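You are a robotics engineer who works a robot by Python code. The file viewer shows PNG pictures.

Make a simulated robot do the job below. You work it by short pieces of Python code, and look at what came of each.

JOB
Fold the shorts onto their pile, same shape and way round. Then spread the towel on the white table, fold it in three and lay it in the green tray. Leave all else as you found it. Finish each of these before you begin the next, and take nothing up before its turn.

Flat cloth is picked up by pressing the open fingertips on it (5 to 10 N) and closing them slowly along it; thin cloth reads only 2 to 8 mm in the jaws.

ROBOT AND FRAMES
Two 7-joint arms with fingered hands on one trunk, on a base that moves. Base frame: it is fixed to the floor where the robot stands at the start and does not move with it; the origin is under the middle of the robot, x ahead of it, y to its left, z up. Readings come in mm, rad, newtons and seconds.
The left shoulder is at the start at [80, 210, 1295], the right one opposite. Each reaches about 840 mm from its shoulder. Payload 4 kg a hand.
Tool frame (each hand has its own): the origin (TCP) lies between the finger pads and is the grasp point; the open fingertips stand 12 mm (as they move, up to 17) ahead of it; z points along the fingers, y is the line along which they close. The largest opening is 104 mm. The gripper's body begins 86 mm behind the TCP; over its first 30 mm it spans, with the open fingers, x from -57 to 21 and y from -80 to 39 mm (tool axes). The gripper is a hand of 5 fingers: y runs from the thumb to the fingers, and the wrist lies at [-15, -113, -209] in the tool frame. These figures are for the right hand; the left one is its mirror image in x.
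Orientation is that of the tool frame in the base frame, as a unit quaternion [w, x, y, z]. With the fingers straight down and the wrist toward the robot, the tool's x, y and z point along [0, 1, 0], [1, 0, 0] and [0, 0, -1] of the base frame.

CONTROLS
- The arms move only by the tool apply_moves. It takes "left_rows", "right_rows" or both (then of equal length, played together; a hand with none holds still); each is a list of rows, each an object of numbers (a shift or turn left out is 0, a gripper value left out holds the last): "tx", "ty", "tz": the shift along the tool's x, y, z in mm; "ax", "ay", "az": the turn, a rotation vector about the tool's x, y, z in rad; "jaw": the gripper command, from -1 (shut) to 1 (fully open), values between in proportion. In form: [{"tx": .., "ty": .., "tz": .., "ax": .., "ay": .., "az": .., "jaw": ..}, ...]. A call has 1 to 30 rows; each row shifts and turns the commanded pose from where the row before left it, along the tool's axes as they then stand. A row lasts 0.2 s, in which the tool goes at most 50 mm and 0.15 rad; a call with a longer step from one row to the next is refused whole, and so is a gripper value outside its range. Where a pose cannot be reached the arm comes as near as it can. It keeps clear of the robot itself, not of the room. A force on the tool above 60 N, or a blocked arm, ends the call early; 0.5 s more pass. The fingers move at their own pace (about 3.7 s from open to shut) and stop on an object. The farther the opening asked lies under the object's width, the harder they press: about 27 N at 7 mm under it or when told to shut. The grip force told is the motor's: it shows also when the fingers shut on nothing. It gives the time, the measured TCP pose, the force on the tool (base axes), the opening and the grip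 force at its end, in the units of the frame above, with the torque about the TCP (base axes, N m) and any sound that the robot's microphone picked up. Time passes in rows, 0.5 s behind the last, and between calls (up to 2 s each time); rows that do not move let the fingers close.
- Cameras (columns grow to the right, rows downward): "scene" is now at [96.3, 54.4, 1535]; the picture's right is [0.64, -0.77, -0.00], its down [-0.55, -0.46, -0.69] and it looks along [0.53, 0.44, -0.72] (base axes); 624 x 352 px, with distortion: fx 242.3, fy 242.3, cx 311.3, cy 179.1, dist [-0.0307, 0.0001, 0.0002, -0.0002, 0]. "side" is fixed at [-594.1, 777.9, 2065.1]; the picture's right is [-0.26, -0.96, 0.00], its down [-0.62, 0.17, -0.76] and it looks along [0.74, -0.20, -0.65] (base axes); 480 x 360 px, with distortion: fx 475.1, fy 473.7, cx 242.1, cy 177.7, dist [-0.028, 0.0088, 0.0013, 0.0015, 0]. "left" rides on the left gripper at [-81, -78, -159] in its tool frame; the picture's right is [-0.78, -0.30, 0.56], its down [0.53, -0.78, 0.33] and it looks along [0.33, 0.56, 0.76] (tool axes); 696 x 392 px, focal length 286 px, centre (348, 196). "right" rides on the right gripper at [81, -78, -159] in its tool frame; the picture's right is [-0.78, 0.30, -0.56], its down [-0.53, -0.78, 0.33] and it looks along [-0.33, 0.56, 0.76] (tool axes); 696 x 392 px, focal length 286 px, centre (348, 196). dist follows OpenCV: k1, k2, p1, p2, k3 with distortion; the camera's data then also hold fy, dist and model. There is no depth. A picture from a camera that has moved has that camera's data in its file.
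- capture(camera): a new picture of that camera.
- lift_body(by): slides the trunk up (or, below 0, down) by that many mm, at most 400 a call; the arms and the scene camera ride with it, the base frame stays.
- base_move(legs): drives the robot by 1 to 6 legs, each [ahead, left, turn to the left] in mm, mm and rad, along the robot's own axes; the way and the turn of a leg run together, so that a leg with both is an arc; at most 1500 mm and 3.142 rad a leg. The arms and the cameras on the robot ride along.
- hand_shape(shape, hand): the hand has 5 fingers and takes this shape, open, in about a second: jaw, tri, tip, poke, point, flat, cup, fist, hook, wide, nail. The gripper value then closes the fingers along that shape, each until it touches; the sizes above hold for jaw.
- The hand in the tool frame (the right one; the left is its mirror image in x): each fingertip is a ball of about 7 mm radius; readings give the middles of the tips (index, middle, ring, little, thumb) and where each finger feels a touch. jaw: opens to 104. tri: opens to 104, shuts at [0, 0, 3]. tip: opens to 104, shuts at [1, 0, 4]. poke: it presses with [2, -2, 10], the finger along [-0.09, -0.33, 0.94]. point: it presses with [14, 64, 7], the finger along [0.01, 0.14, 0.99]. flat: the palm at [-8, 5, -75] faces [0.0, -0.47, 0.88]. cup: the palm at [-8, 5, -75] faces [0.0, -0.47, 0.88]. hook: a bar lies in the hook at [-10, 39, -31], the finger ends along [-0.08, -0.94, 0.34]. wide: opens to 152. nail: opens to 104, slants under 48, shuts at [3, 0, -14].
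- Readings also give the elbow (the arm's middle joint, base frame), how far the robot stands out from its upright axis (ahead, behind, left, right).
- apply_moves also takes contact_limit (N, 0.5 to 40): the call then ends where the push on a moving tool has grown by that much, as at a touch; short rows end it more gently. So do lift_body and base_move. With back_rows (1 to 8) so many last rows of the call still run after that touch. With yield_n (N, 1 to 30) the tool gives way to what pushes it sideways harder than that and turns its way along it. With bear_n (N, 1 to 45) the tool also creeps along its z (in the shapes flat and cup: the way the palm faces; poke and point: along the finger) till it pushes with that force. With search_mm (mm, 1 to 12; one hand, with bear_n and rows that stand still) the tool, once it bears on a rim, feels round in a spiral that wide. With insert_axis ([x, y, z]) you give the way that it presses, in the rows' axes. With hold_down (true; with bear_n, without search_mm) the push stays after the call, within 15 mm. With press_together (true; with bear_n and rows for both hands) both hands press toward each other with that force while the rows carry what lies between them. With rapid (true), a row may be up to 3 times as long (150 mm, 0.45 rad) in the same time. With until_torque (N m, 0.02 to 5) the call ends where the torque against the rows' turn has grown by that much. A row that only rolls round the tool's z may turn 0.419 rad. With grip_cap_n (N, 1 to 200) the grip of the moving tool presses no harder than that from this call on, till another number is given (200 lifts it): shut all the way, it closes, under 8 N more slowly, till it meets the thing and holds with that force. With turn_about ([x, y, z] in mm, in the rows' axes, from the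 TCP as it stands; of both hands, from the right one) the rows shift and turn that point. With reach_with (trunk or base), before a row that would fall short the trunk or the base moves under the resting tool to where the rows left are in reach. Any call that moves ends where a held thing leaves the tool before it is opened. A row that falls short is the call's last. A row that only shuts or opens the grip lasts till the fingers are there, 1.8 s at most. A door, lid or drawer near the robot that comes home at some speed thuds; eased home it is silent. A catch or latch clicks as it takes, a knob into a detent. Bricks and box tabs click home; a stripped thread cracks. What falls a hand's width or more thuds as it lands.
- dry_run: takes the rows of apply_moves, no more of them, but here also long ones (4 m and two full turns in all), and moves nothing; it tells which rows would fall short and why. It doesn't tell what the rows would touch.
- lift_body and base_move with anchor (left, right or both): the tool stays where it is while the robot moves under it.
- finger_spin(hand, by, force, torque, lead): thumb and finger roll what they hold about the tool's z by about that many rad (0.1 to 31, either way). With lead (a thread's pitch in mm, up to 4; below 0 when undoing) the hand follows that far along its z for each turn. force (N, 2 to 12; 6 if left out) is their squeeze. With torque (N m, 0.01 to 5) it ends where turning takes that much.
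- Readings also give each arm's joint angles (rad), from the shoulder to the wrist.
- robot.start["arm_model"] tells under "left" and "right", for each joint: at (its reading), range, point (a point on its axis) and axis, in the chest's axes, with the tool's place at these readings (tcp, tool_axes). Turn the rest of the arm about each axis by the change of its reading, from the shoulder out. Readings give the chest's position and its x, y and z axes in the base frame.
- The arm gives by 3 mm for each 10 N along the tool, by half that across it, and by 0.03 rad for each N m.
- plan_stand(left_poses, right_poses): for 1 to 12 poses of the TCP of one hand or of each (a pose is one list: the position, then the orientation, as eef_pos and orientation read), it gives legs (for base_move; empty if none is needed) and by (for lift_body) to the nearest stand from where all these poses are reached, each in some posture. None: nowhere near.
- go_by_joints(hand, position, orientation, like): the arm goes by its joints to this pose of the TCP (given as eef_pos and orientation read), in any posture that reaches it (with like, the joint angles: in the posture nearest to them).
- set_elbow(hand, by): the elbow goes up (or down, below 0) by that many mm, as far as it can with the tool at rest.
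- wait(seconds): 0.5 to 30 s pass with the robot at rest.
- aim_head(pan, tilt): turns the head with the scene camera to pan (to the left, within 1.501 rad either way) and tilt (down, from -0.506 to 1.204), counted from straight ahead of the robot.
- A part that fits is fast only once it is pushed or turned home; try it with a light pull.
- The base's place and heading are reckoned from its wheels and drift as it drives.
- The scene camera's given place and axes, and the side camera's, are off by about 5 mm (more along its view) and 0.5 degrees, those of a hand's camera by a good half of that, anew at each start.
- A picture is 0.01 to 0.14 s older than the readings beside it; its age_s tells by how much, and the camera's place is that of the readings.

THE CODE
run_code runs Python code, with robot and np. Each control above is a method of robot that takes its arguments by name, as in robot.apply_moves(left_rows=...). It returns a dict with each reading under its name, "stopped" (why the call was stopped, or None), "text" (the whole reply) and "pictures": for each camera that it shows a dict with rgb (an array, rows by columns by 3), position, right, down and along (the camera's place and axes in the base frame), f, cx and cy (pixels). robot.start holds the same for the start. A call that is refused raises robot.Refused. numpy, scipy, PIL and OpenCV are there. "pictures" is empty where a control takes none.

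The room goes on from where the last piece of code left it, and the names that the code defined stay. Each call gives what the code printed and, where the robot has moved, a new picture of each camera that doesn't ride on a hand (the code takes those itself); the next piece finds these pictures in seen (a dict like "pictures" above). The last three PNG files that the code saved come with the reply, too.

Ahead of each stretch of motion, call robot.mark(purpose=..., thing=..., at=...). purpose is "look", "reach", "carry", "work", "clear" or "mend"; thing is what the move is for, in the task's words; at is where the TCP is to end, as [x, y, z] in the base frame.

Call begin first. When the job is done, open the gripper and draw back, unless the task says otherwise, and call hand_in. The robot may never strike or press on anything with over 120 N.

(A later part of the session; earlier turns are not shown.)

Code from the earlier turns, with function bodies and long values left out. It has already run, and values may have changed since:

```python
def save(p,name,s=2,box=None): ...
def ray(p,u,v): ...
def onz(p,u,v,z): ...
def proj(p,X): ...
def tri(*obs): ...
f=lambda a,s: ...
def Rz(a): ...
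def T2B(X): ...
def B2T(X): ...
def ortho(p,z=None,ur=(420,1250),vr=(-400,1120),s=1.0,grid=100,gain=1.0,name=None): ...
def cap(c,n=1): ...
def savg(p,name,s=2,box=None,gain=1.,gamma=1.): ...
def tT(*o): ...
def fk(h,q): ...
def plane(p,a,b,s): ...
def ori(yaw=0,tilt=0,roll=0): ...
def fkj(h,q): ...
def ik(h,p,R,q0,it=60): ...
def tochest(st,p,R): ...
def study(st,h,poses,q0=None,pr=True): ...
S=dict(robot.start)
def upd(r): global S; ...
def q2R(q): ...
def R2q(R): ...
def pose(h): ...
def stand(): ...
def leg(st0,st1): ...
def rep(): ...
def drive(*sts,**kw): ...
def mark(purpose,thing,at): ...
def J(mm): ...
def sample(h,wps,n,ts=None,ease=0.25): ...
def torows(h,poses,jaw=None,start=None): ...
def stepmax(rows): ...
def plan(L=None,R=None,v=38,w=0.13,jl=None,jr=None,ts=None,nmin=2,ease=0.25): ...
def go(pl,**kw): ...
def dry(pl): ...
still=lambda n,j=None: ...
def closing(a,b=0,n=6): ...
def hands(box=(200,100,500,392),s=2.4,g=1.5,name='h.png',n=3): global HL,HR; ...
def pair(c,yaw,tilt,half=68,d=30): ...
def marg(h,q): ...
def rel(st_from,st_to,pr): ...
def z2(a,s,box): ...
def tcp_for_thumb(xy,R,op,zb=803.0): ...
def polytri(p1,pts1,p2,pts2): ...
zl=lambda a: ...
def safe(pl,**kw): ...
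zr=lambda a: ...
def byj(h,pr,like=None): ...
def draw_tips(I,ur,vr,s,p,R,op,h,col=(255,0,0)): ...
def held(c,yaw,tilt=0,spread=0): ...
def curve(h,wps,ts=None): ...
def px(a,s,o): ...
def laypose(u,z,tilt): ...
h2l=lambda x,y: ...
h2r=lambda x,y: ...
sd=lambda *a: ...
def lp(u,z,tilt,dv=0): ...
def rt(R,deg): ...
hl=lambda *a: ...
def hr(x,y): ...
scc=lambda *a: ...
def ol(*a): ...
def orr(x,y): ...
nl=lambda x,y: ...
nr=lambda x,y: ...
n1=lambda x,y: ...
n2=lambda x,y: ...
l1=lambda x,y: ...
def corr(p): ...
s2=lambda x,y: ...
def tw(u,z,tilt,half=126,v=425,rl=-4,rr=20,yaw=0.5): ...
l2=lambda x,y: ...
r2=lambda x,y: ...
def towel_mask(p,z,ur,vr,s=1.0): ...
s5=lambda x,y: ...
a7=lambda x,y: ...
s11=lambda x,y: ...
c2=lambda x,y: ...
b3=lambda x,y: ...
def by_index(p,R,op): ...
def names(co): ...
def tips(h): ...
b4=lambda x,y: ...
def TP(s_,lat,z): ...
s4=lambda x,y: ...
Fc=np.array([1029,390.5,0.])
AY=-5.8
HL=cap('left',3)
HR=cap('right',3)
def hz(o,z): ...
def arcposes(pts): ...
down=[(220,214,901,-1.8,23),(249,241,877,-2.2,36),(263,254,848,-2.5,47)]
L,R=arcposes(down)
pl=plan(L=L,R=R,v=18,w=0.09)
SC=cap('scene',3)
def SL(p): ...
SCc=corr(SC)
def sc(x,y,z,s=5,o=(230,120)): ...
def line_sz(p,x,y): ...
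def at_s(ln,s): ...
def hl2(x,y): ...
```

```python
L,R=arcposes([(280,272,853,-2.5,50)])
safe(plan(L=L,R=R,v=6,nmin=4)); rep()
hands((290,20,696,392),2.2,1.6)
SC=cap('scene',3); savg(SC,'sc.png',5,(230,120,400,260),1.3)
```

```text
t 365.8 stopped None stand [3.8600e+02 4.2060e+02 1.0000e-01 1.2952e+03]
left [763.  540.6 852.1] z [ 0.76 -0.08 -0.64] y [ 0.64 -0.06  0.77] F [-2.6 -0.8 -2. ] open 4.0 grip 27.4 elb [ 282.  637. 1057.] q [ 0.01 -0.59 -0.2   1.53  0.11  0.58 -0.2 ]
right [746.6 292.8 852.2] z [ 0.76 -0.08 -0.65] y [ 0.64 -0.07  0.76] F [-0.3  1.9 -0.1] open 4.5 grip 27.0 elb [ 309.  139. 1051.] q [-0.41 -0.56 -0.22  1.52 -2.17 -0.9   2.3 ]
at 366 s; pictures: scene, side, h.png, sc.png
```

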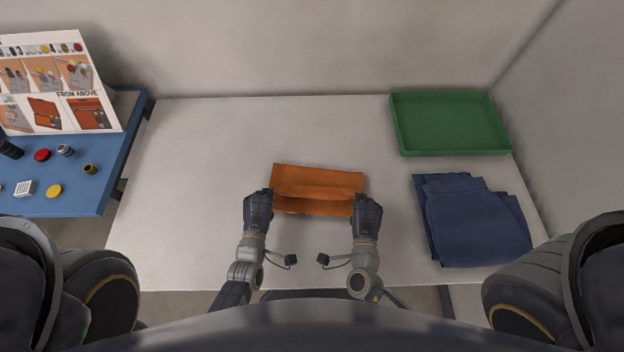

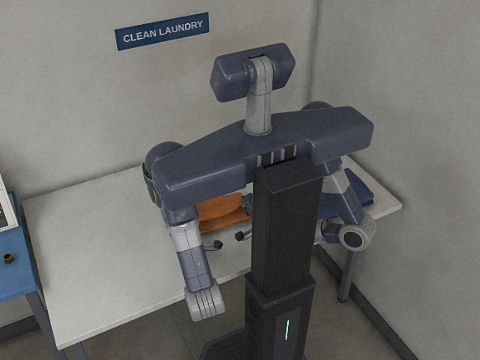

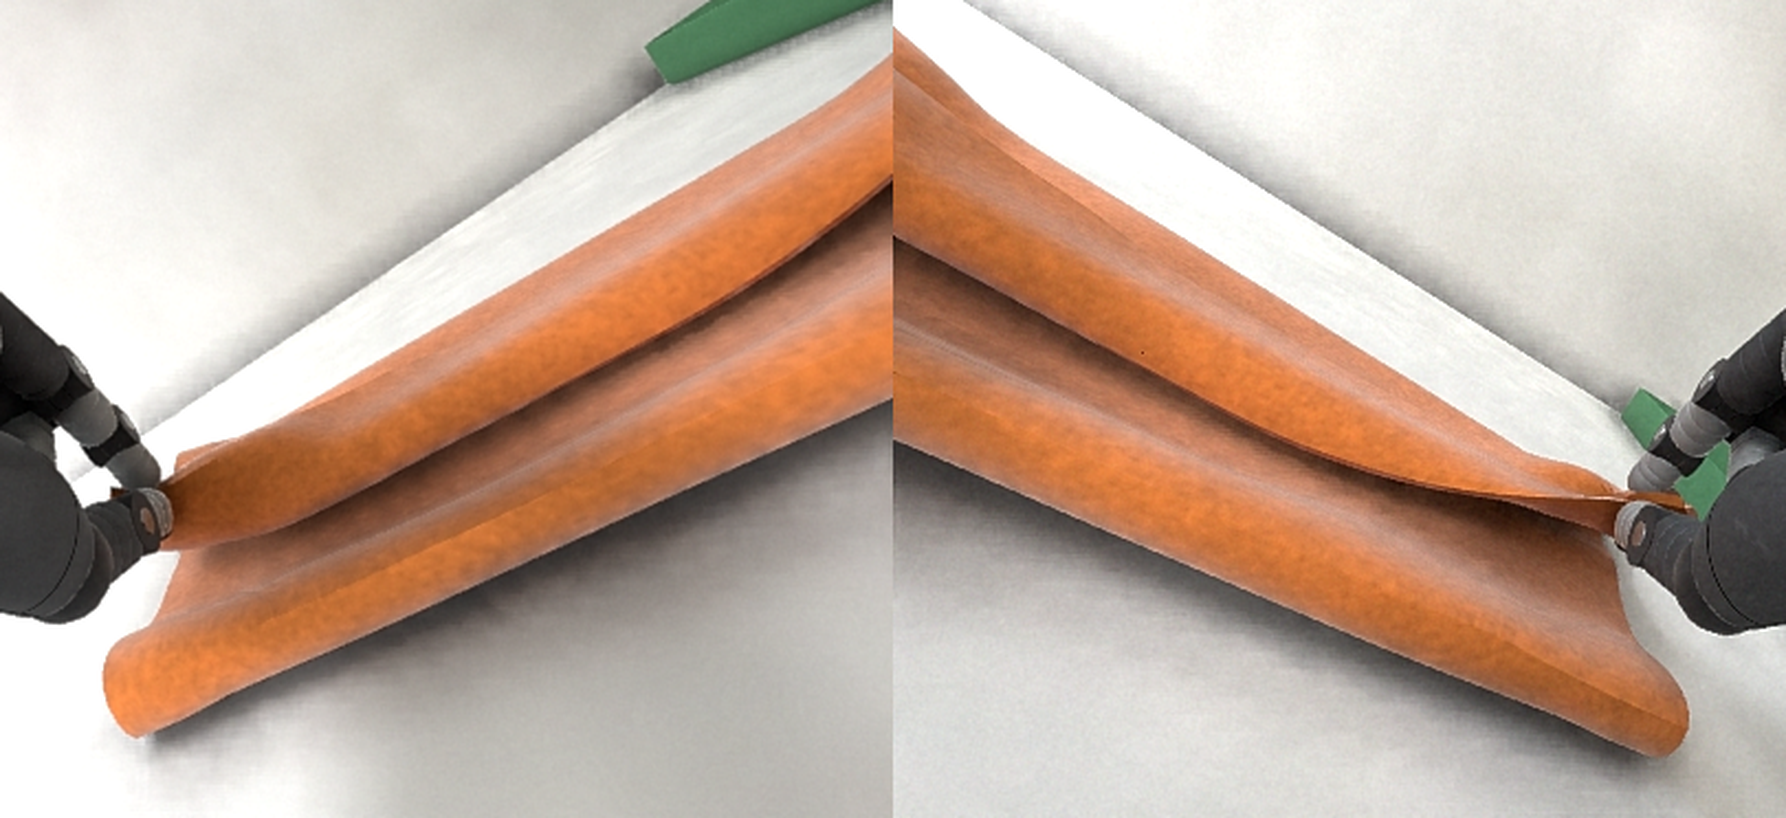

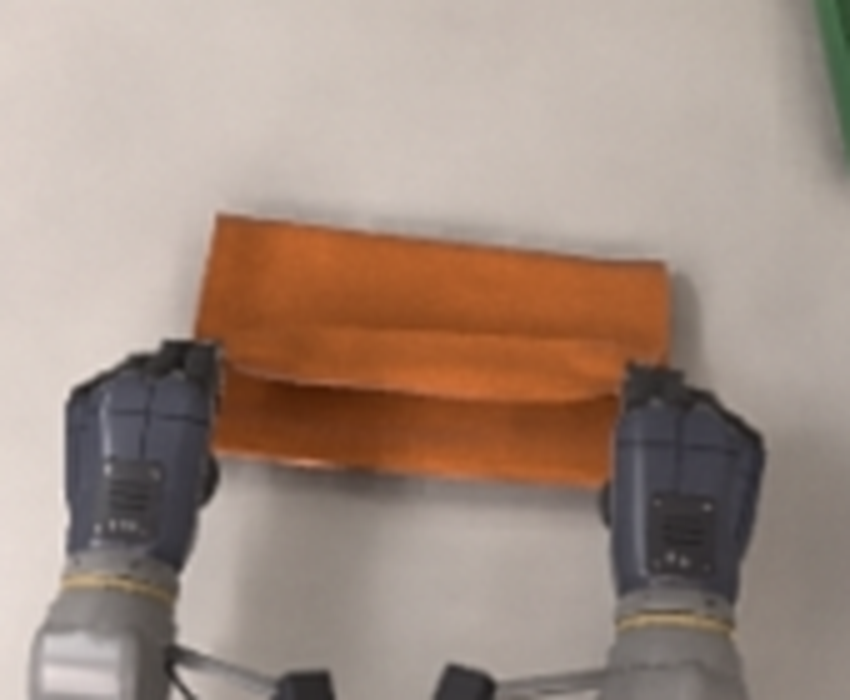

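```python
L,R=arcposes([(292,276,850,-2.5,50)])
pl=plan(L=L,R=R,v=6,nmin=3)
for k in pl: pl[k]=pl[k]+[{'ty':1.2,'jaw':J(o)} for o in (10,16,22,28,34)]+still(2,34)
safe(pl); rep()
hands((290,20,696,392),2.2,1.6)
SC=cap('scene',3); savg(SC,'sc.png',5,(230,120,400,260),1.3)
```

```text
t 367.9 stopped None stand [3.8600e+02 4.2060e+02 1.0000e-01 1.2952e+03]
left [755.5 541.9 854.4] z [ 0.76 -0.08 -0.65] y [ 0.64 -0.06  0.76] F [-4.4  0.2 -2.7] open 33.4 grip 0.1 elb [ 276.  637. 1062.] q [ 0.   -0.62 -0.19  1.55  0.1   0.58 -0.19]
right [744.9 292.  854.4] z [ 0.76 -0.08 -0.64] y [ 0.64 -0.06  0.77] F [-2.   2.4 -0.4] open 33.3 grip 0.0 elb [ 309.  138. 1052.] q [-0.42 -0.56 -0.22  1.53 -2.17 -0.92  2.29]
at 368 s; pictures: scene, side, h.png, sc.png
```

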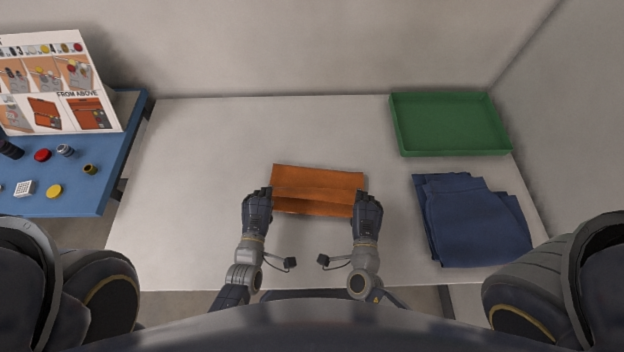

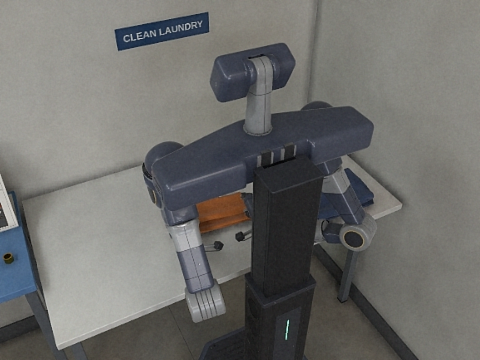

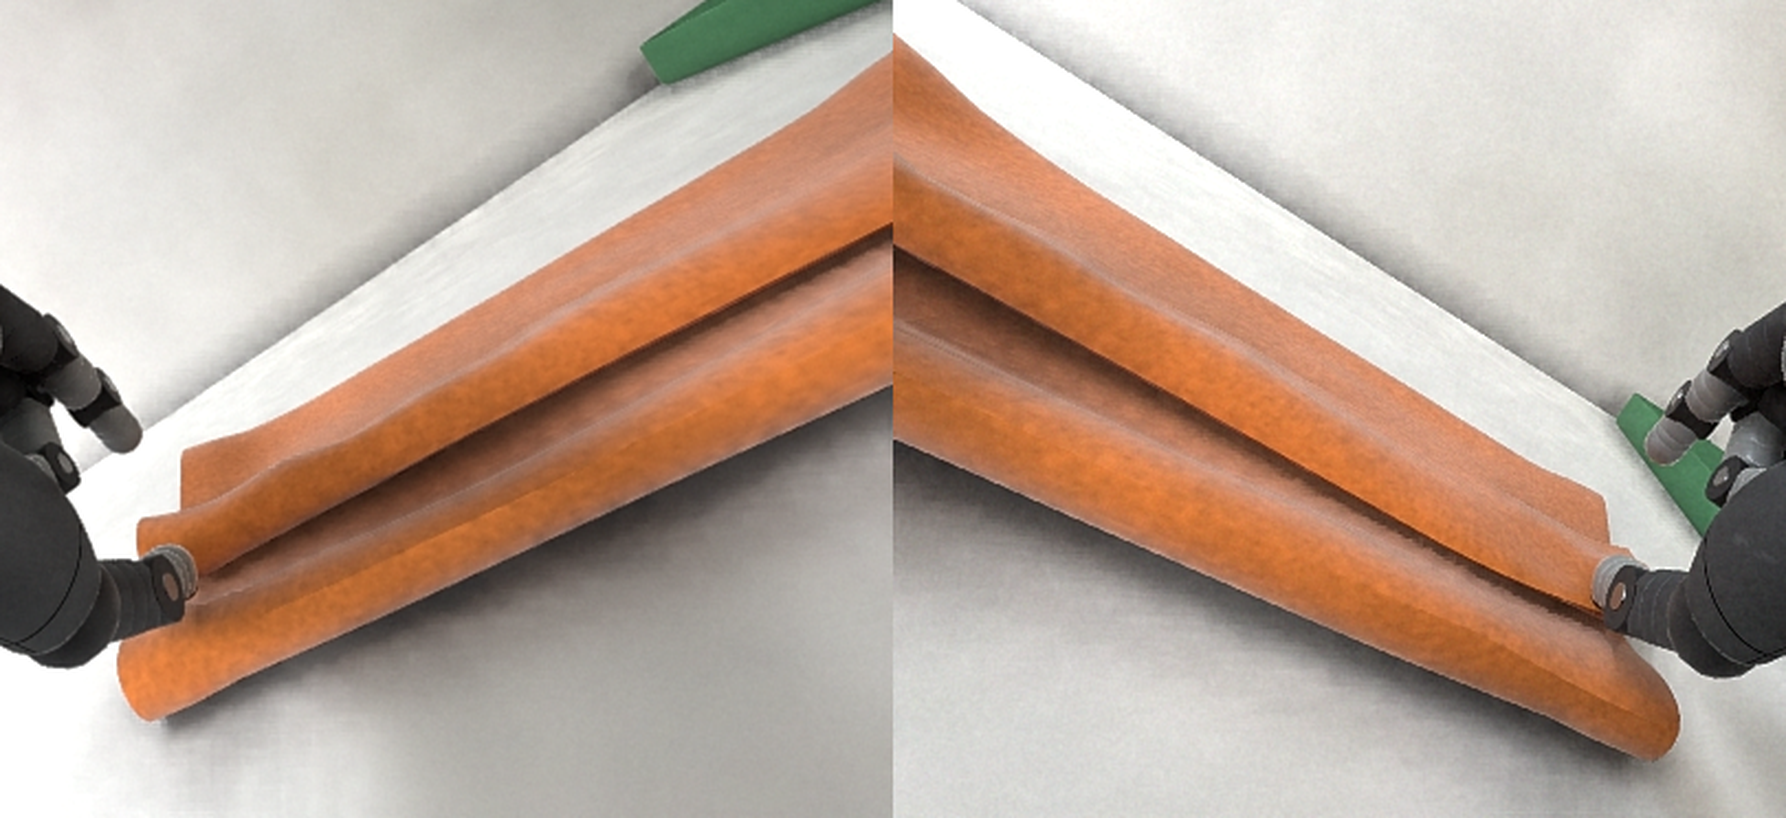

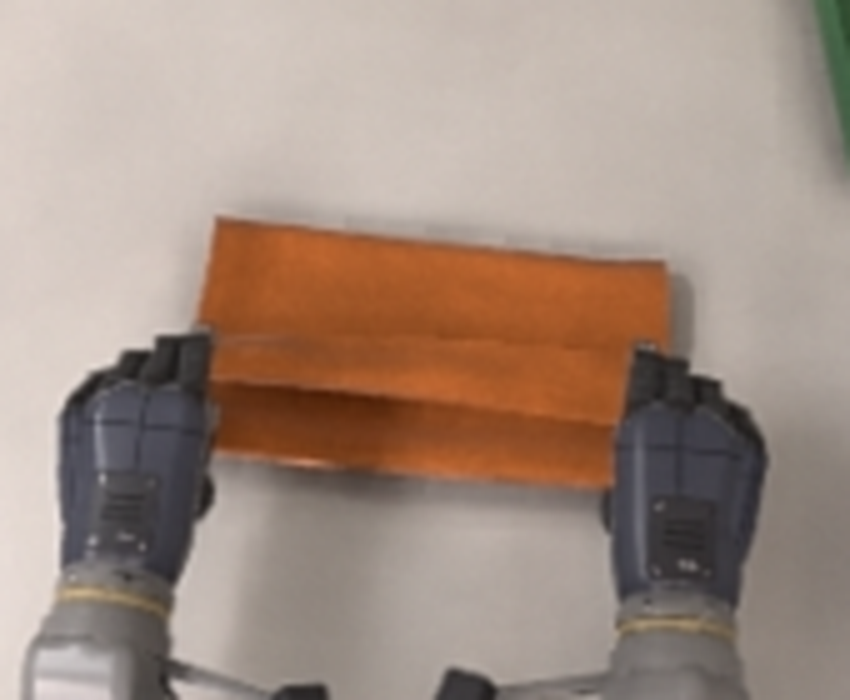

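```python
hands((310,190,480,360),5,1.7,n=5)
SC=cap('scene',6); SCc=corr(SC); savg(SC,'sc.png',10,(255,150,385,230),1.5)
def sc(x,y,z,s=10,o=(255,150)): return SL(B2T(onz(SCc,o[0]+(x+.5)/s-.5,o[1]+(y+.5)/s-.5,z)))
```

```text
at 368 s; pictures: h.png, sc.png
```

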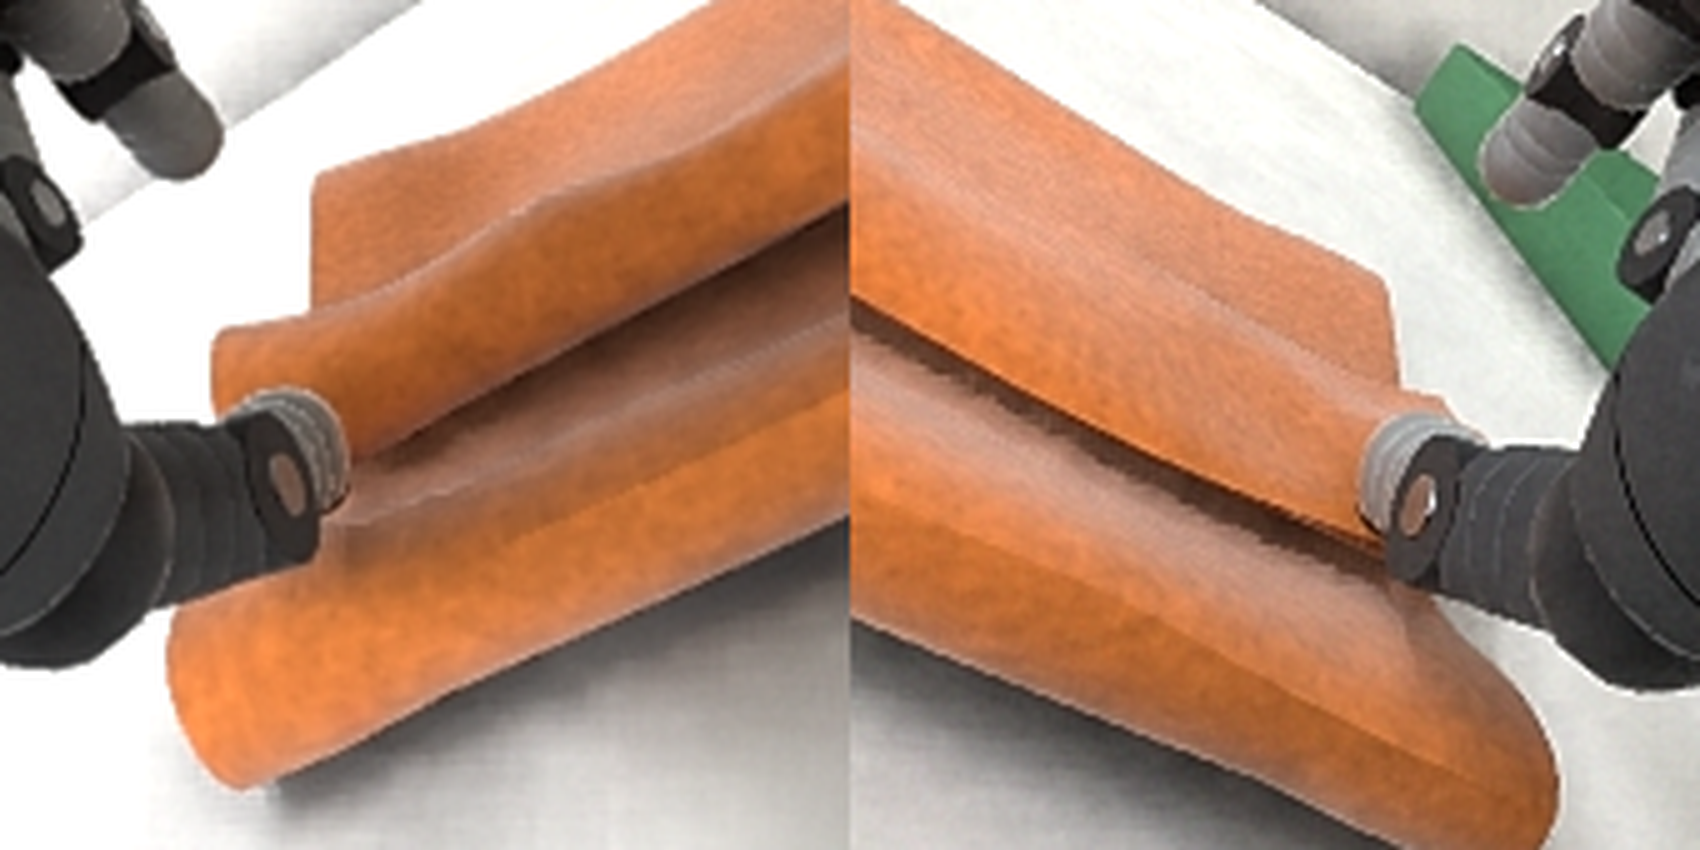

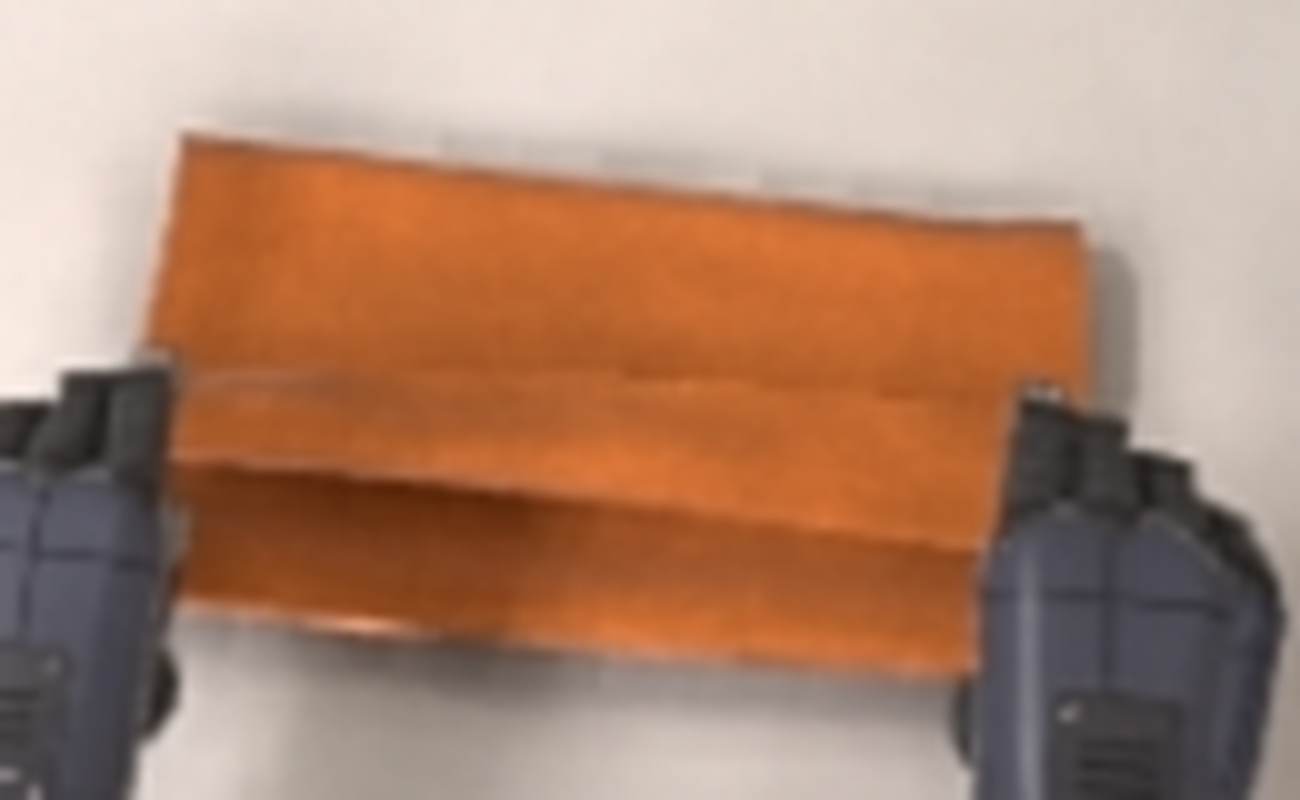

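```python
for nm,pts,z in (('edge',[(200,378),(400,368),(650,378),(850,395),(1000,403)],815),('crest',[(200,462),(400,478),(650,503),(850,530),(980,548)],818),('f2',[(185,135),(650,185),(1080,225)],815),('f1',[(200,607),(600,650),(960,680)],811)):
    print(nm,[sc(x,y,z) for x,y in pts])
def hl5(x,y): return line_sz(HL,310+(x+.5)/5-.5,190+(y+.5)/5-.5)
def hr5(x,y): return line_sz(HR,(696-480)+(x-850+.5)/5-.5,190+(y+.5)/5-.5)
def at_lat(ln,l): o,d=ln; t=(l-o[1])/d[1]; return np.round(o+t*d,1)
print('L f2 top',at_lat(hl5(318,175),146),'cufftop',at_lat(hl5(220,330),146),'f1 top',at_lat(hl5(175,612),147),'f1 out',at_lat(hl5(168,660),147), 'f1 low',at_lat(hl5(240,790),147))
print('R f2 top',at_lat(hr5(1383,278),-150),'cuffcorner',at_lat(hr5(1440,398),-150),'f1 out',at_lat(hr5(1560,770),-152),'f1 top',at_lat(hr5(1490,665),-152))
print('Lcuff top',[at_s(hl5(560,195),s) for s in (245,255,265,275)])
print('Lcrest low',[at_s(hl5(560,355),s) for s in (255,265,275)])
print('Rcrest low',[at_s(hr5(1200,470),s) for s in (270,280,290)])
print('Rcuff edge',[at_s(hr5(1200,290),s) for s in (225,235,245)])
```

```text
edge [array([243.8, 124.3, 815. ]), array([233.6,  61.6, 815. ]), array([228.7, -17.9, 815. ]), array([227.9, -81.4, 815. ]), array([ 225.7, -128.8,  815. ])]
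crest [array([273.6, 118.7, 818. ]), array([272.3,  56. , 818. ]), array([272.4, -21.8, 818. ]), array([274.8, -83.6, 818. ]), array([ 276.5, -123.5,  818. ])]
f2 [array([155.9, 145. , 815. ]), array([158.6, -11.5, 815. ]), array([ 158.6, -153.3,  815. ])]
f1 [array([318.1, 111.8, 811. ]), array([318.8, -11. , 811. ]), array([ 316.8, -119.8,  811. ])]
L f2 top [153.2 146.  831. ] cufftop [242.8 146.  836.5] f1 top [302.1 147.  823.5] f1 out [309.6 147.  821.8] f1 low [314.  147.  804.6]
R f2 top [ 176.  -150.   822.7] cuffcorner [ 230.5 -150.   824.8] f1 out [ 310.5 -152.   820. ] f1 top [ 286.3 -152.   815.3]
Lcuff top [array([245. ,  84.6, 828.1]), array([255. ,  82.6, 831.3]), array([265. ,  80.6, 834.5]), array([275. ,  78.6, 837.7])]
Lcrest low [array([255. ,  96.8, 809.8]), array([265. ,  94.1, 814. ]), array([275. ,  91.4, 818.3])]
Rcrest low [array([ 270. , -108.6,  813.1]), array([ 280. , -105. ,  817.8]), array([ 290. , -101.4,  822.6])]
Rcuff edge [array([ 225. , -106.5,  818.8]), array([ 235. , -103.7,  822.3]), array([ 245. , -101. ,  825.8])]
at 368 s; pictures: none, as the robot has not moved
```

```python
print(S['left_fingertips'],S['right_fingertips'])
def idx(h,s,lat,zc,tilt,op=60):
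    R=ori(AY,tilt); off=np.array([-2.3 if h=='left' else 2.3, op/2+7, 4.0])
    M=R if isinstance(R,np.ndarray) else R.as_matrix()
    return (TP(s,lat,zc)-M@off,R)
print(type(ori(0,0)), idx('left',222,112,820,-18)[0])
Lp=[(TP(280,120,885),ori(AY,28)), idx('left',226,112,862,-8), idx('left',220,112,835,-18)]
Rp=[(TP(272,-120,885),ori(AY,28)), idx('right',214,-108,862,-8), idx('right',210,-108,835,-18)]
sw=[(0,821),(0.15,820.3),(0.45,820.5),(0.65,824),(0.82,831),(1,839)]
Ls=[idx('left',220+f*(310-220),112,z,-18) for f,z in sw]; Rs=[idx('right',210+f*(310-210),-108,z,-18) for f,z in sw]
pl=plan(L=Lp+Ls,R=Rp+Rs,v=25,w=0.13)
print(len(pl['left_rows'])); dry(pl)
r=robot.dry_run(**pl); print(r['text'][:1500])
```

```text
[[-0.2, 24.8, 4.0], [8.1, -3.8, -47.3], [24.8, -7.2, -55.2], [36.1, -8.5, -62.5], [0.3, -24.5, 3.0]] [[-0.3, 24.7, 3.5], [-8.0, -3.4, -48.1], [-25.1, -7.6, -55.5], [-35.9, -8.0, -61.9], [-0.5, -23.6, 3.0]]
<class 'numpy.ndarray'> [785.90800969 530.08052979 835.23785486]
24
24 rows every row is in reach
left fingertips at the last pose, as now bent (base frame): [[589.0, 678.0, 843.0], [577.0, 685.0, 901.0], [575.0, 701.0, 909.0], [575.0, 712.0, 916.0], [543.0, 673.0, 859.0]]
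right fingertips at the last pose, as now bent (base frame): [[614.0, 455.0, 844.0], [605.0, 446.0, 902.0], [606.0, 429.0, 910.0], [609.0, 417.0, 916.0], [569.0, 450.0, 859.0]]
every row is in reach
left fingertips at the last pose, as now bent (base frame): [[589.0, 678.0, 843.0], [577.0, 685.0, 901.0], [575.0, 701.0, 909.0], [575.0, 712.0, 916.0], [543.0, 673.0, 859.0]]
right fingertips at the last pose, as now bent (base frame): [[614.0, 455.0, 844.0], [605.0, 446.0, 902.0], [606.0, 429.0, 910.0], [609.0, 417.0, 916.0], [569.0, 450.0, 859.0]]
at 368 s; pictures: scene, side
```

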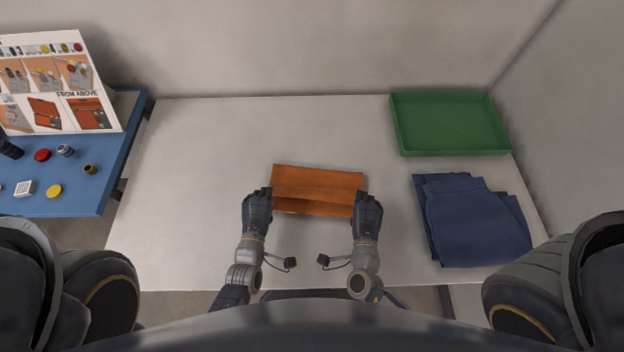

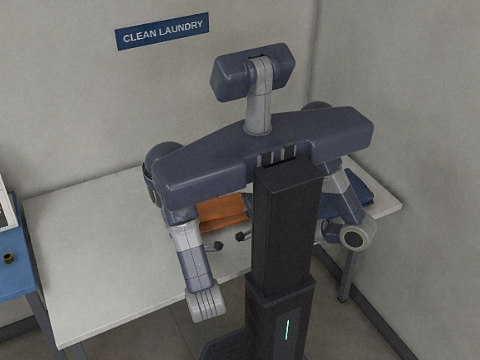

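```python
mark('mend','towel',idx('left',220,0,828,-18)[0])
Lp[-1]=idx('left',220,110,830,-18); Rp[-1]=idx('right',210,-106,830,-18)
pl=plan(L=Lp,R=Rp,v=22,w=0.12,jl=lambda n:[60]*n,jr=lambda n:[60]*n)
safe(pl); rep(); tips('left'); tips('right')
hands((250,120,560,392),2.8,1.5)
SC=cap('scene',4); SCc=corr(SC); savg(SC,'sc.png',7,(235,130,405,240),1.4)
```

```text
t 371.5 stopped None stand [3.8600e+02 4.2060e+02 1.0000e-01 1.2953e+03]
left [787.8 528.1 845.3] z [-0.3   0.03 -0.95] y [ 0.95 -0.09 -0.31] F [-1.8 -3.1 -0.9] open 58.9 grip 0.1 elb [475. 651. 995.] q [ 0.32  0.1  -0.68  1.71 -0.03 -1.47  0.26]
right [775.7 307.8 845.7] z [-0.31  0.03 -0.95] y [ 0.95 -0.1  -0.31] F [ 0.4 -0.6 -0.6] open 59.4 grip 0.0 elb [456. 208. 995.] q [ 0.05  0.02 -0.36  1.77 -0.13 -1.49  0.41]
[array([821., 525., 830.]), array([799., 535., 892.]), array([800., 552., 900.]), array([802., 563., 907.]), array([751., 533., 855.])]
[array([809., 304., 831.]), array([786., 299., 892.]), array([783., 282., 901.]), array([783., 271., 907.]), array([738., 313., 855.])]
at 372 s; pictures: scene, side, h.png, sc.png
```

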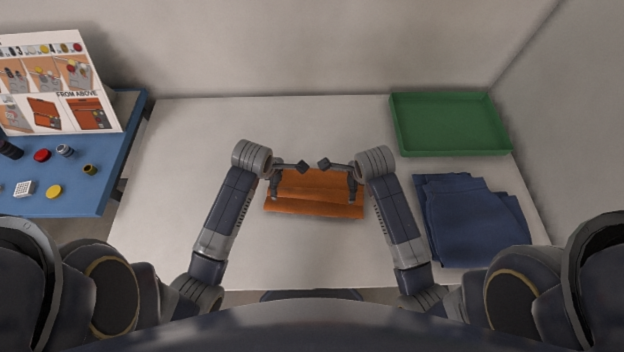

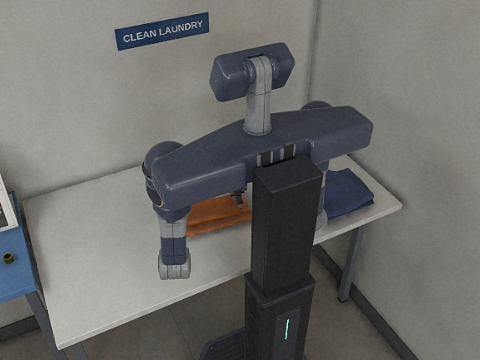

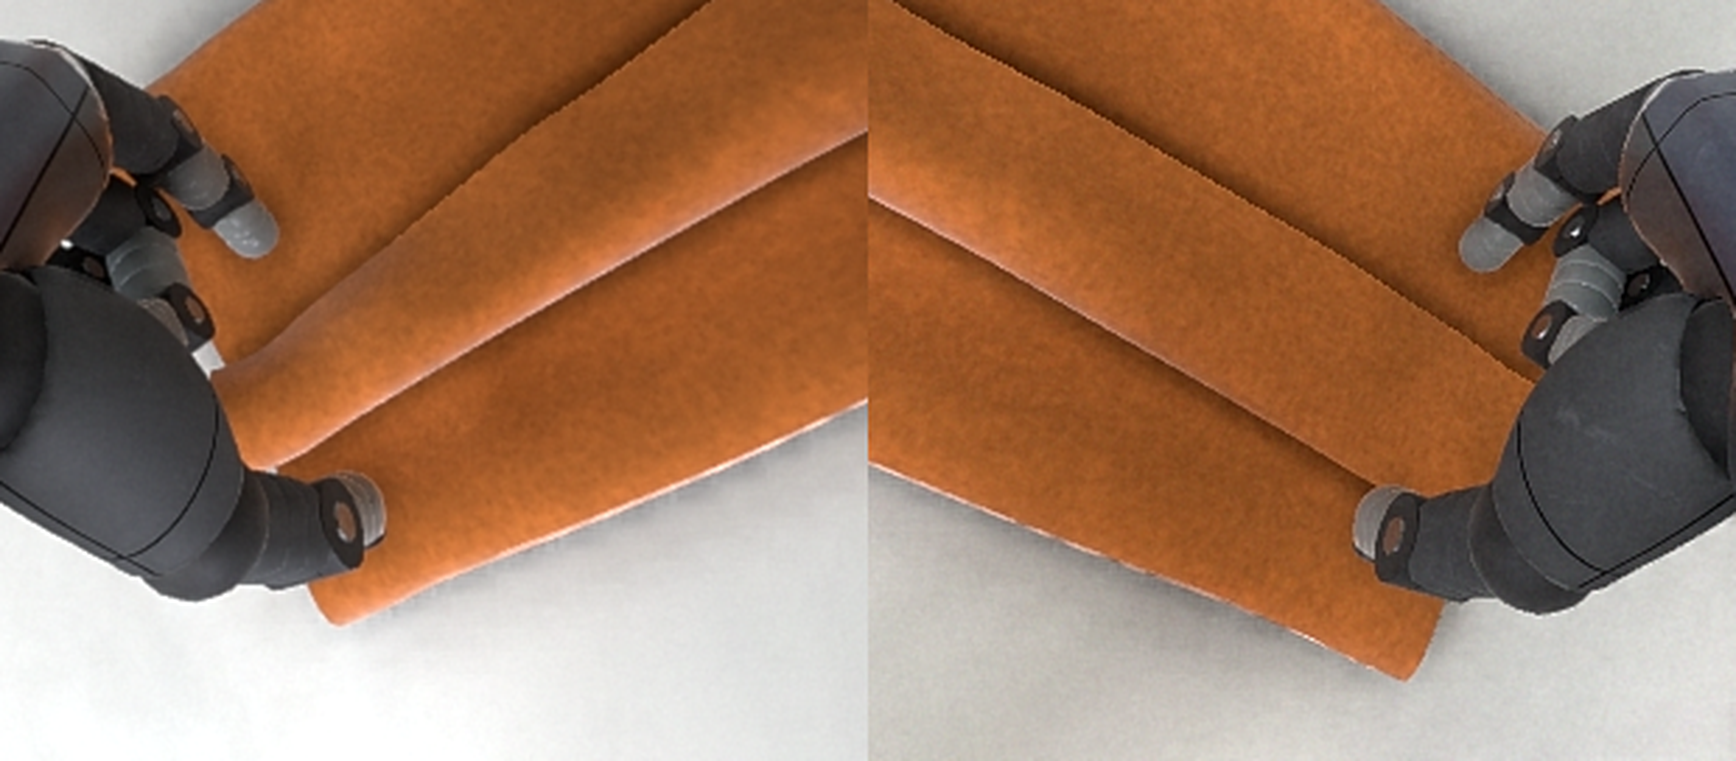

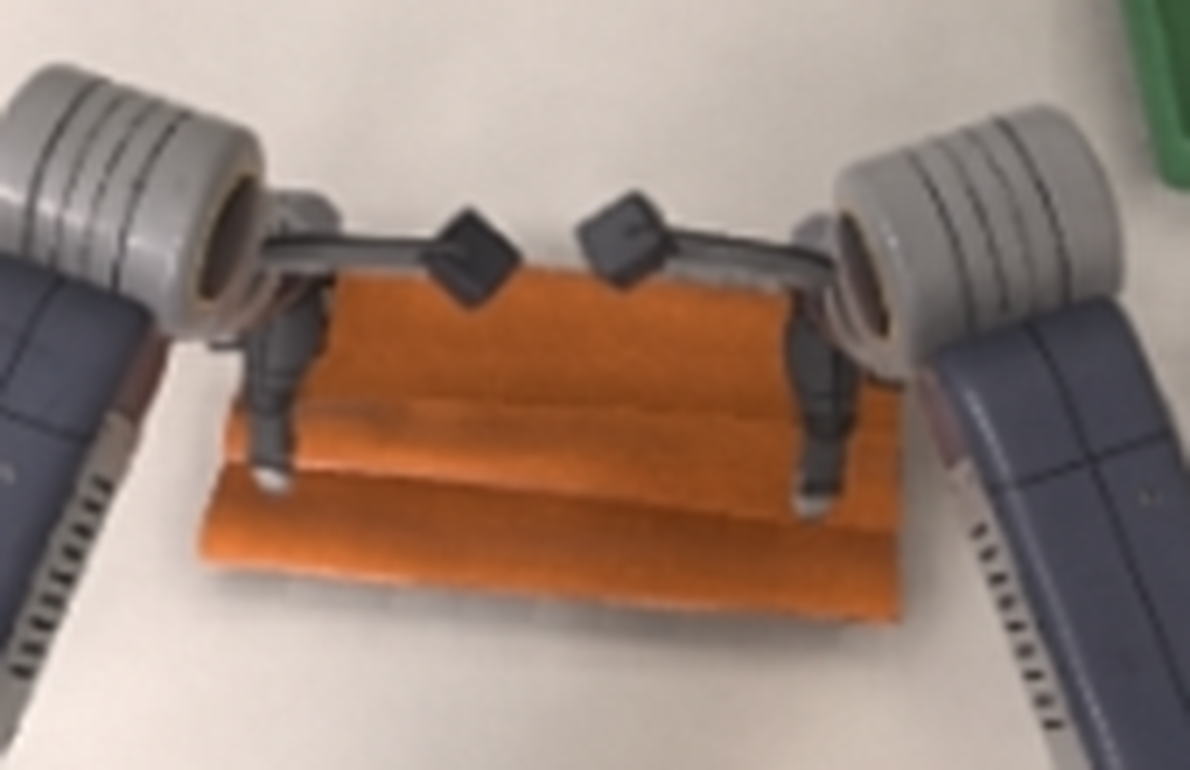

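```python
Ls=[idx('left',s,110,z,-18) for s,z in ((222,821.5),(234,820.5),(250,820.5),(266,822))]
Rs=[idx('right',s,-106,z,-18) for s,z in ((212,821.5),(224,820),(242,820.3),(260,822))]
safe(plan(L=Ls,R=Rs,v=7)); rep(); tips('left'); tips('right')
hands((250,120,560,392),2.8,1.5)
SC=cap('scene',4); SCc=corr(SC); savg(SC,'sc.png',7,(235,130,405,240),1.4)
```

```text
t 374.4 stopped None stand [3.8600e+02 4.2060e+02 1.0000e-01 1.2953e+03]
left [742.6 532.3 837.3] z [-0.31  0.03 -0.95] y [ 0.95 -0.09 -0.31] F [-1.9 -0.1  2.2] open 59.1 grip 0.0 elb [420. 631. 998.] q [ 0.35 -0.09 -0.64  1.83 -0.12 -1.43  0.18]
right [726.  311.6 837.2] z [-0.31  0.03 -0.95] y [ 0.95 -0.09 -0.31] F [ 1.5 -0.9  0.5] open 60.1 grip 0.1 elb [ 403.  209. 1002.] q [ 0.04 -0.15 -0.37  1.88 -0.19 -1.44  0.42]
[array([776., 529., 822.]), array([755., 539., 883.]), array([755., 556., 892.]), array([758., 567., 899.]), array([706., 537., 847.])]
[array([760., 308., 822.]), array([737., 302., 884.]), array([733., 286., 892.]), array([734., 275., 899.]), array([688., 316., 846.])]
at 374 s; pictures: scene, side, h.png, sc.png
```

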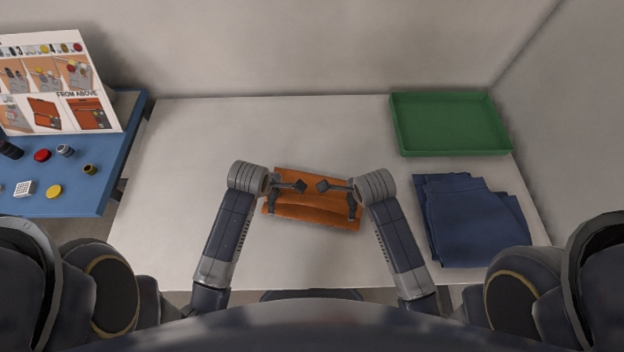

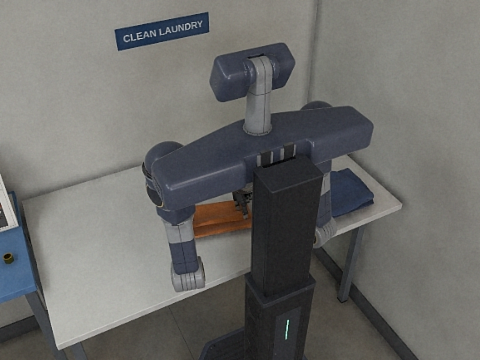

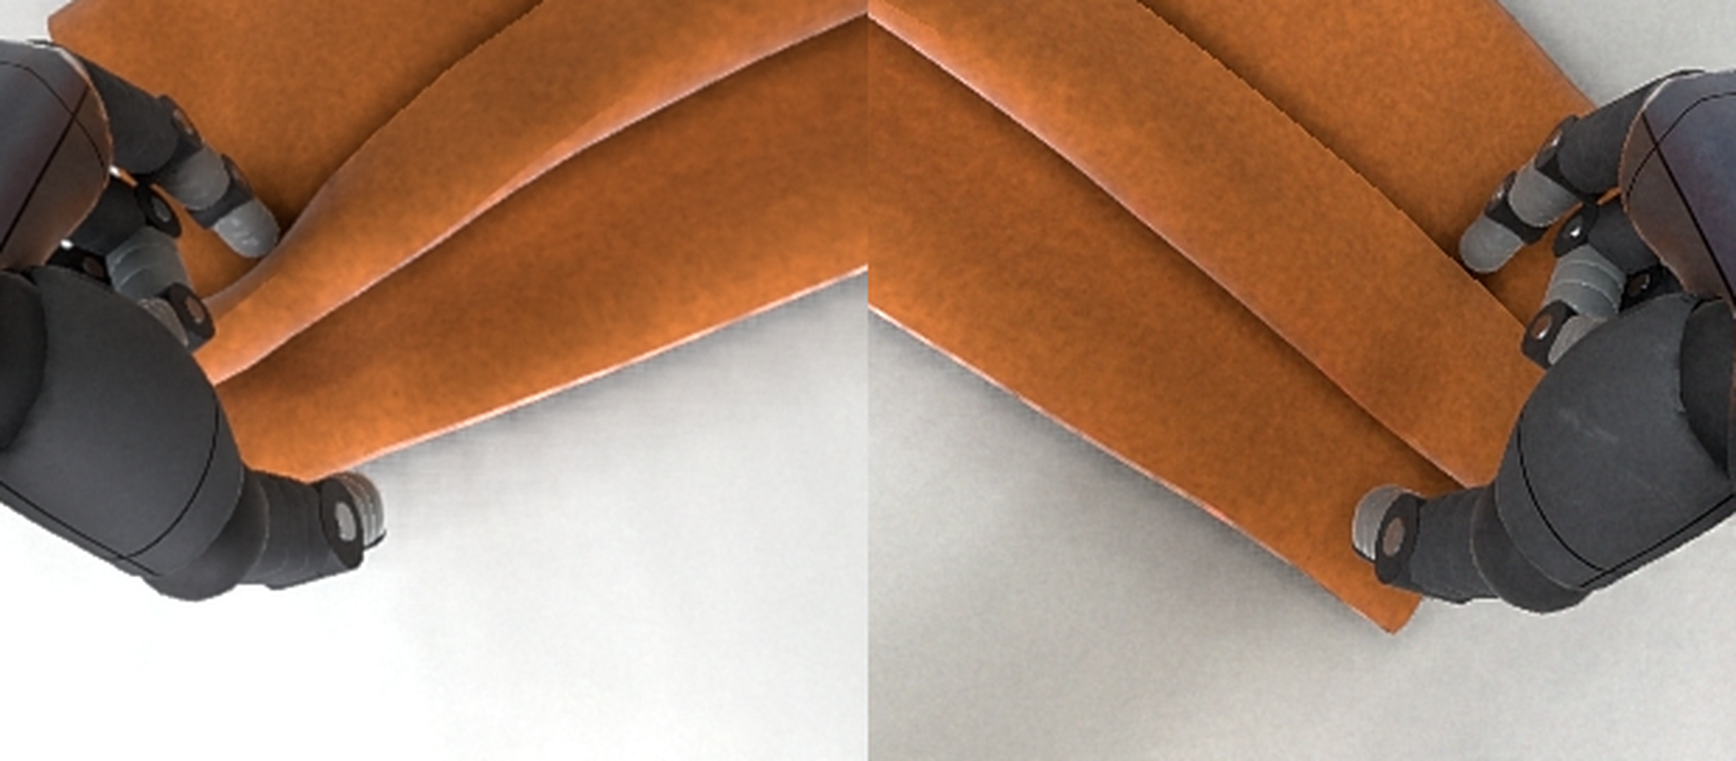

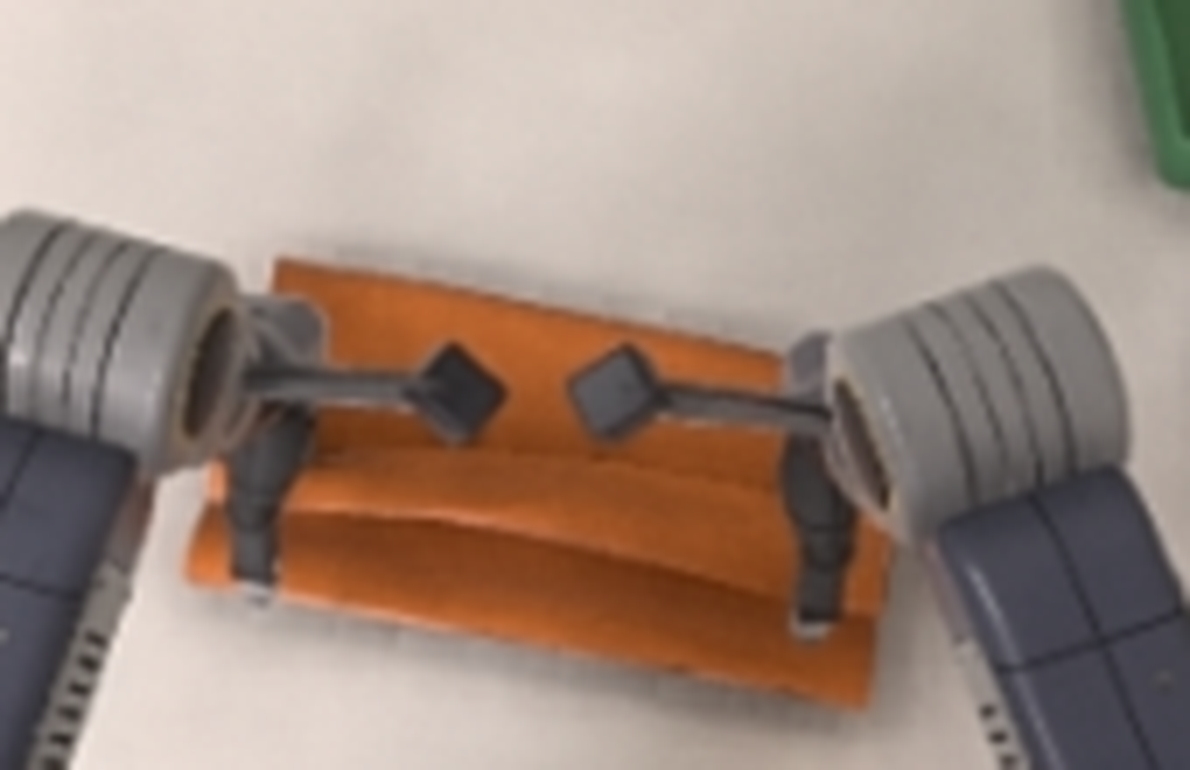

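```python
Ls=[idx('left',s,110,z,-18) for s,z in ((269,830),(274,837),(281,841))]
Rs=[idx('right',s,-106,z,-18) for s,z in ((264,831),(270,839),(278,845))]
safe(plan(L=Ls,R=Rs,v=5)); rep(); tips('left'); tips('right')
hands((250,120,560,392),2.8,1.5)
SC=cap('scene',4); SCc=corr(SC); savg(SC,'sc.png',7,(235,140,405,250),1.4)
```

```text
t 376.2 stopped None stand [3.8600e+02 4.2060e+02 1.0000e-01 1.2953e+03]
left [727.  533.8 856.3] z [-0.3   0.02 -0.95] y [ 0.95 -0.1  -0.3 ] F [ 1.1 -0.7  0.2] open 59.1 grip 0.0 elb [ 404.  625. 1001.] q [ 0.34 -0.15 -0.63  1.93 -0.13 -1.47  0.15]
right [707.9 313.8 860.3] z [-0.31  0.03 -0.95] y [ 0.95 -0.09 -0.31] F [ 1.7 -0.9 -0.9] open 60.3 grip 0.1 elb [ 392.  208. 1004.] q [ 0.02 -0.19 -0.38  1.99 -0.21 -1.51  0.43]
[array([760., 530., 841.]), array([739., 541., 902.]), array([739., 558., 911.]), array([741., 569., 918.]), array([690., 538., 865.])]
[array([742., 311., 845.]), array([719., 305., 907.]), array([715., 288., 915.]), array([716., 277., 922.]), array([670., 318., 869.])]
at 376 s; pictures: scene, side, h.png, sc.png
```

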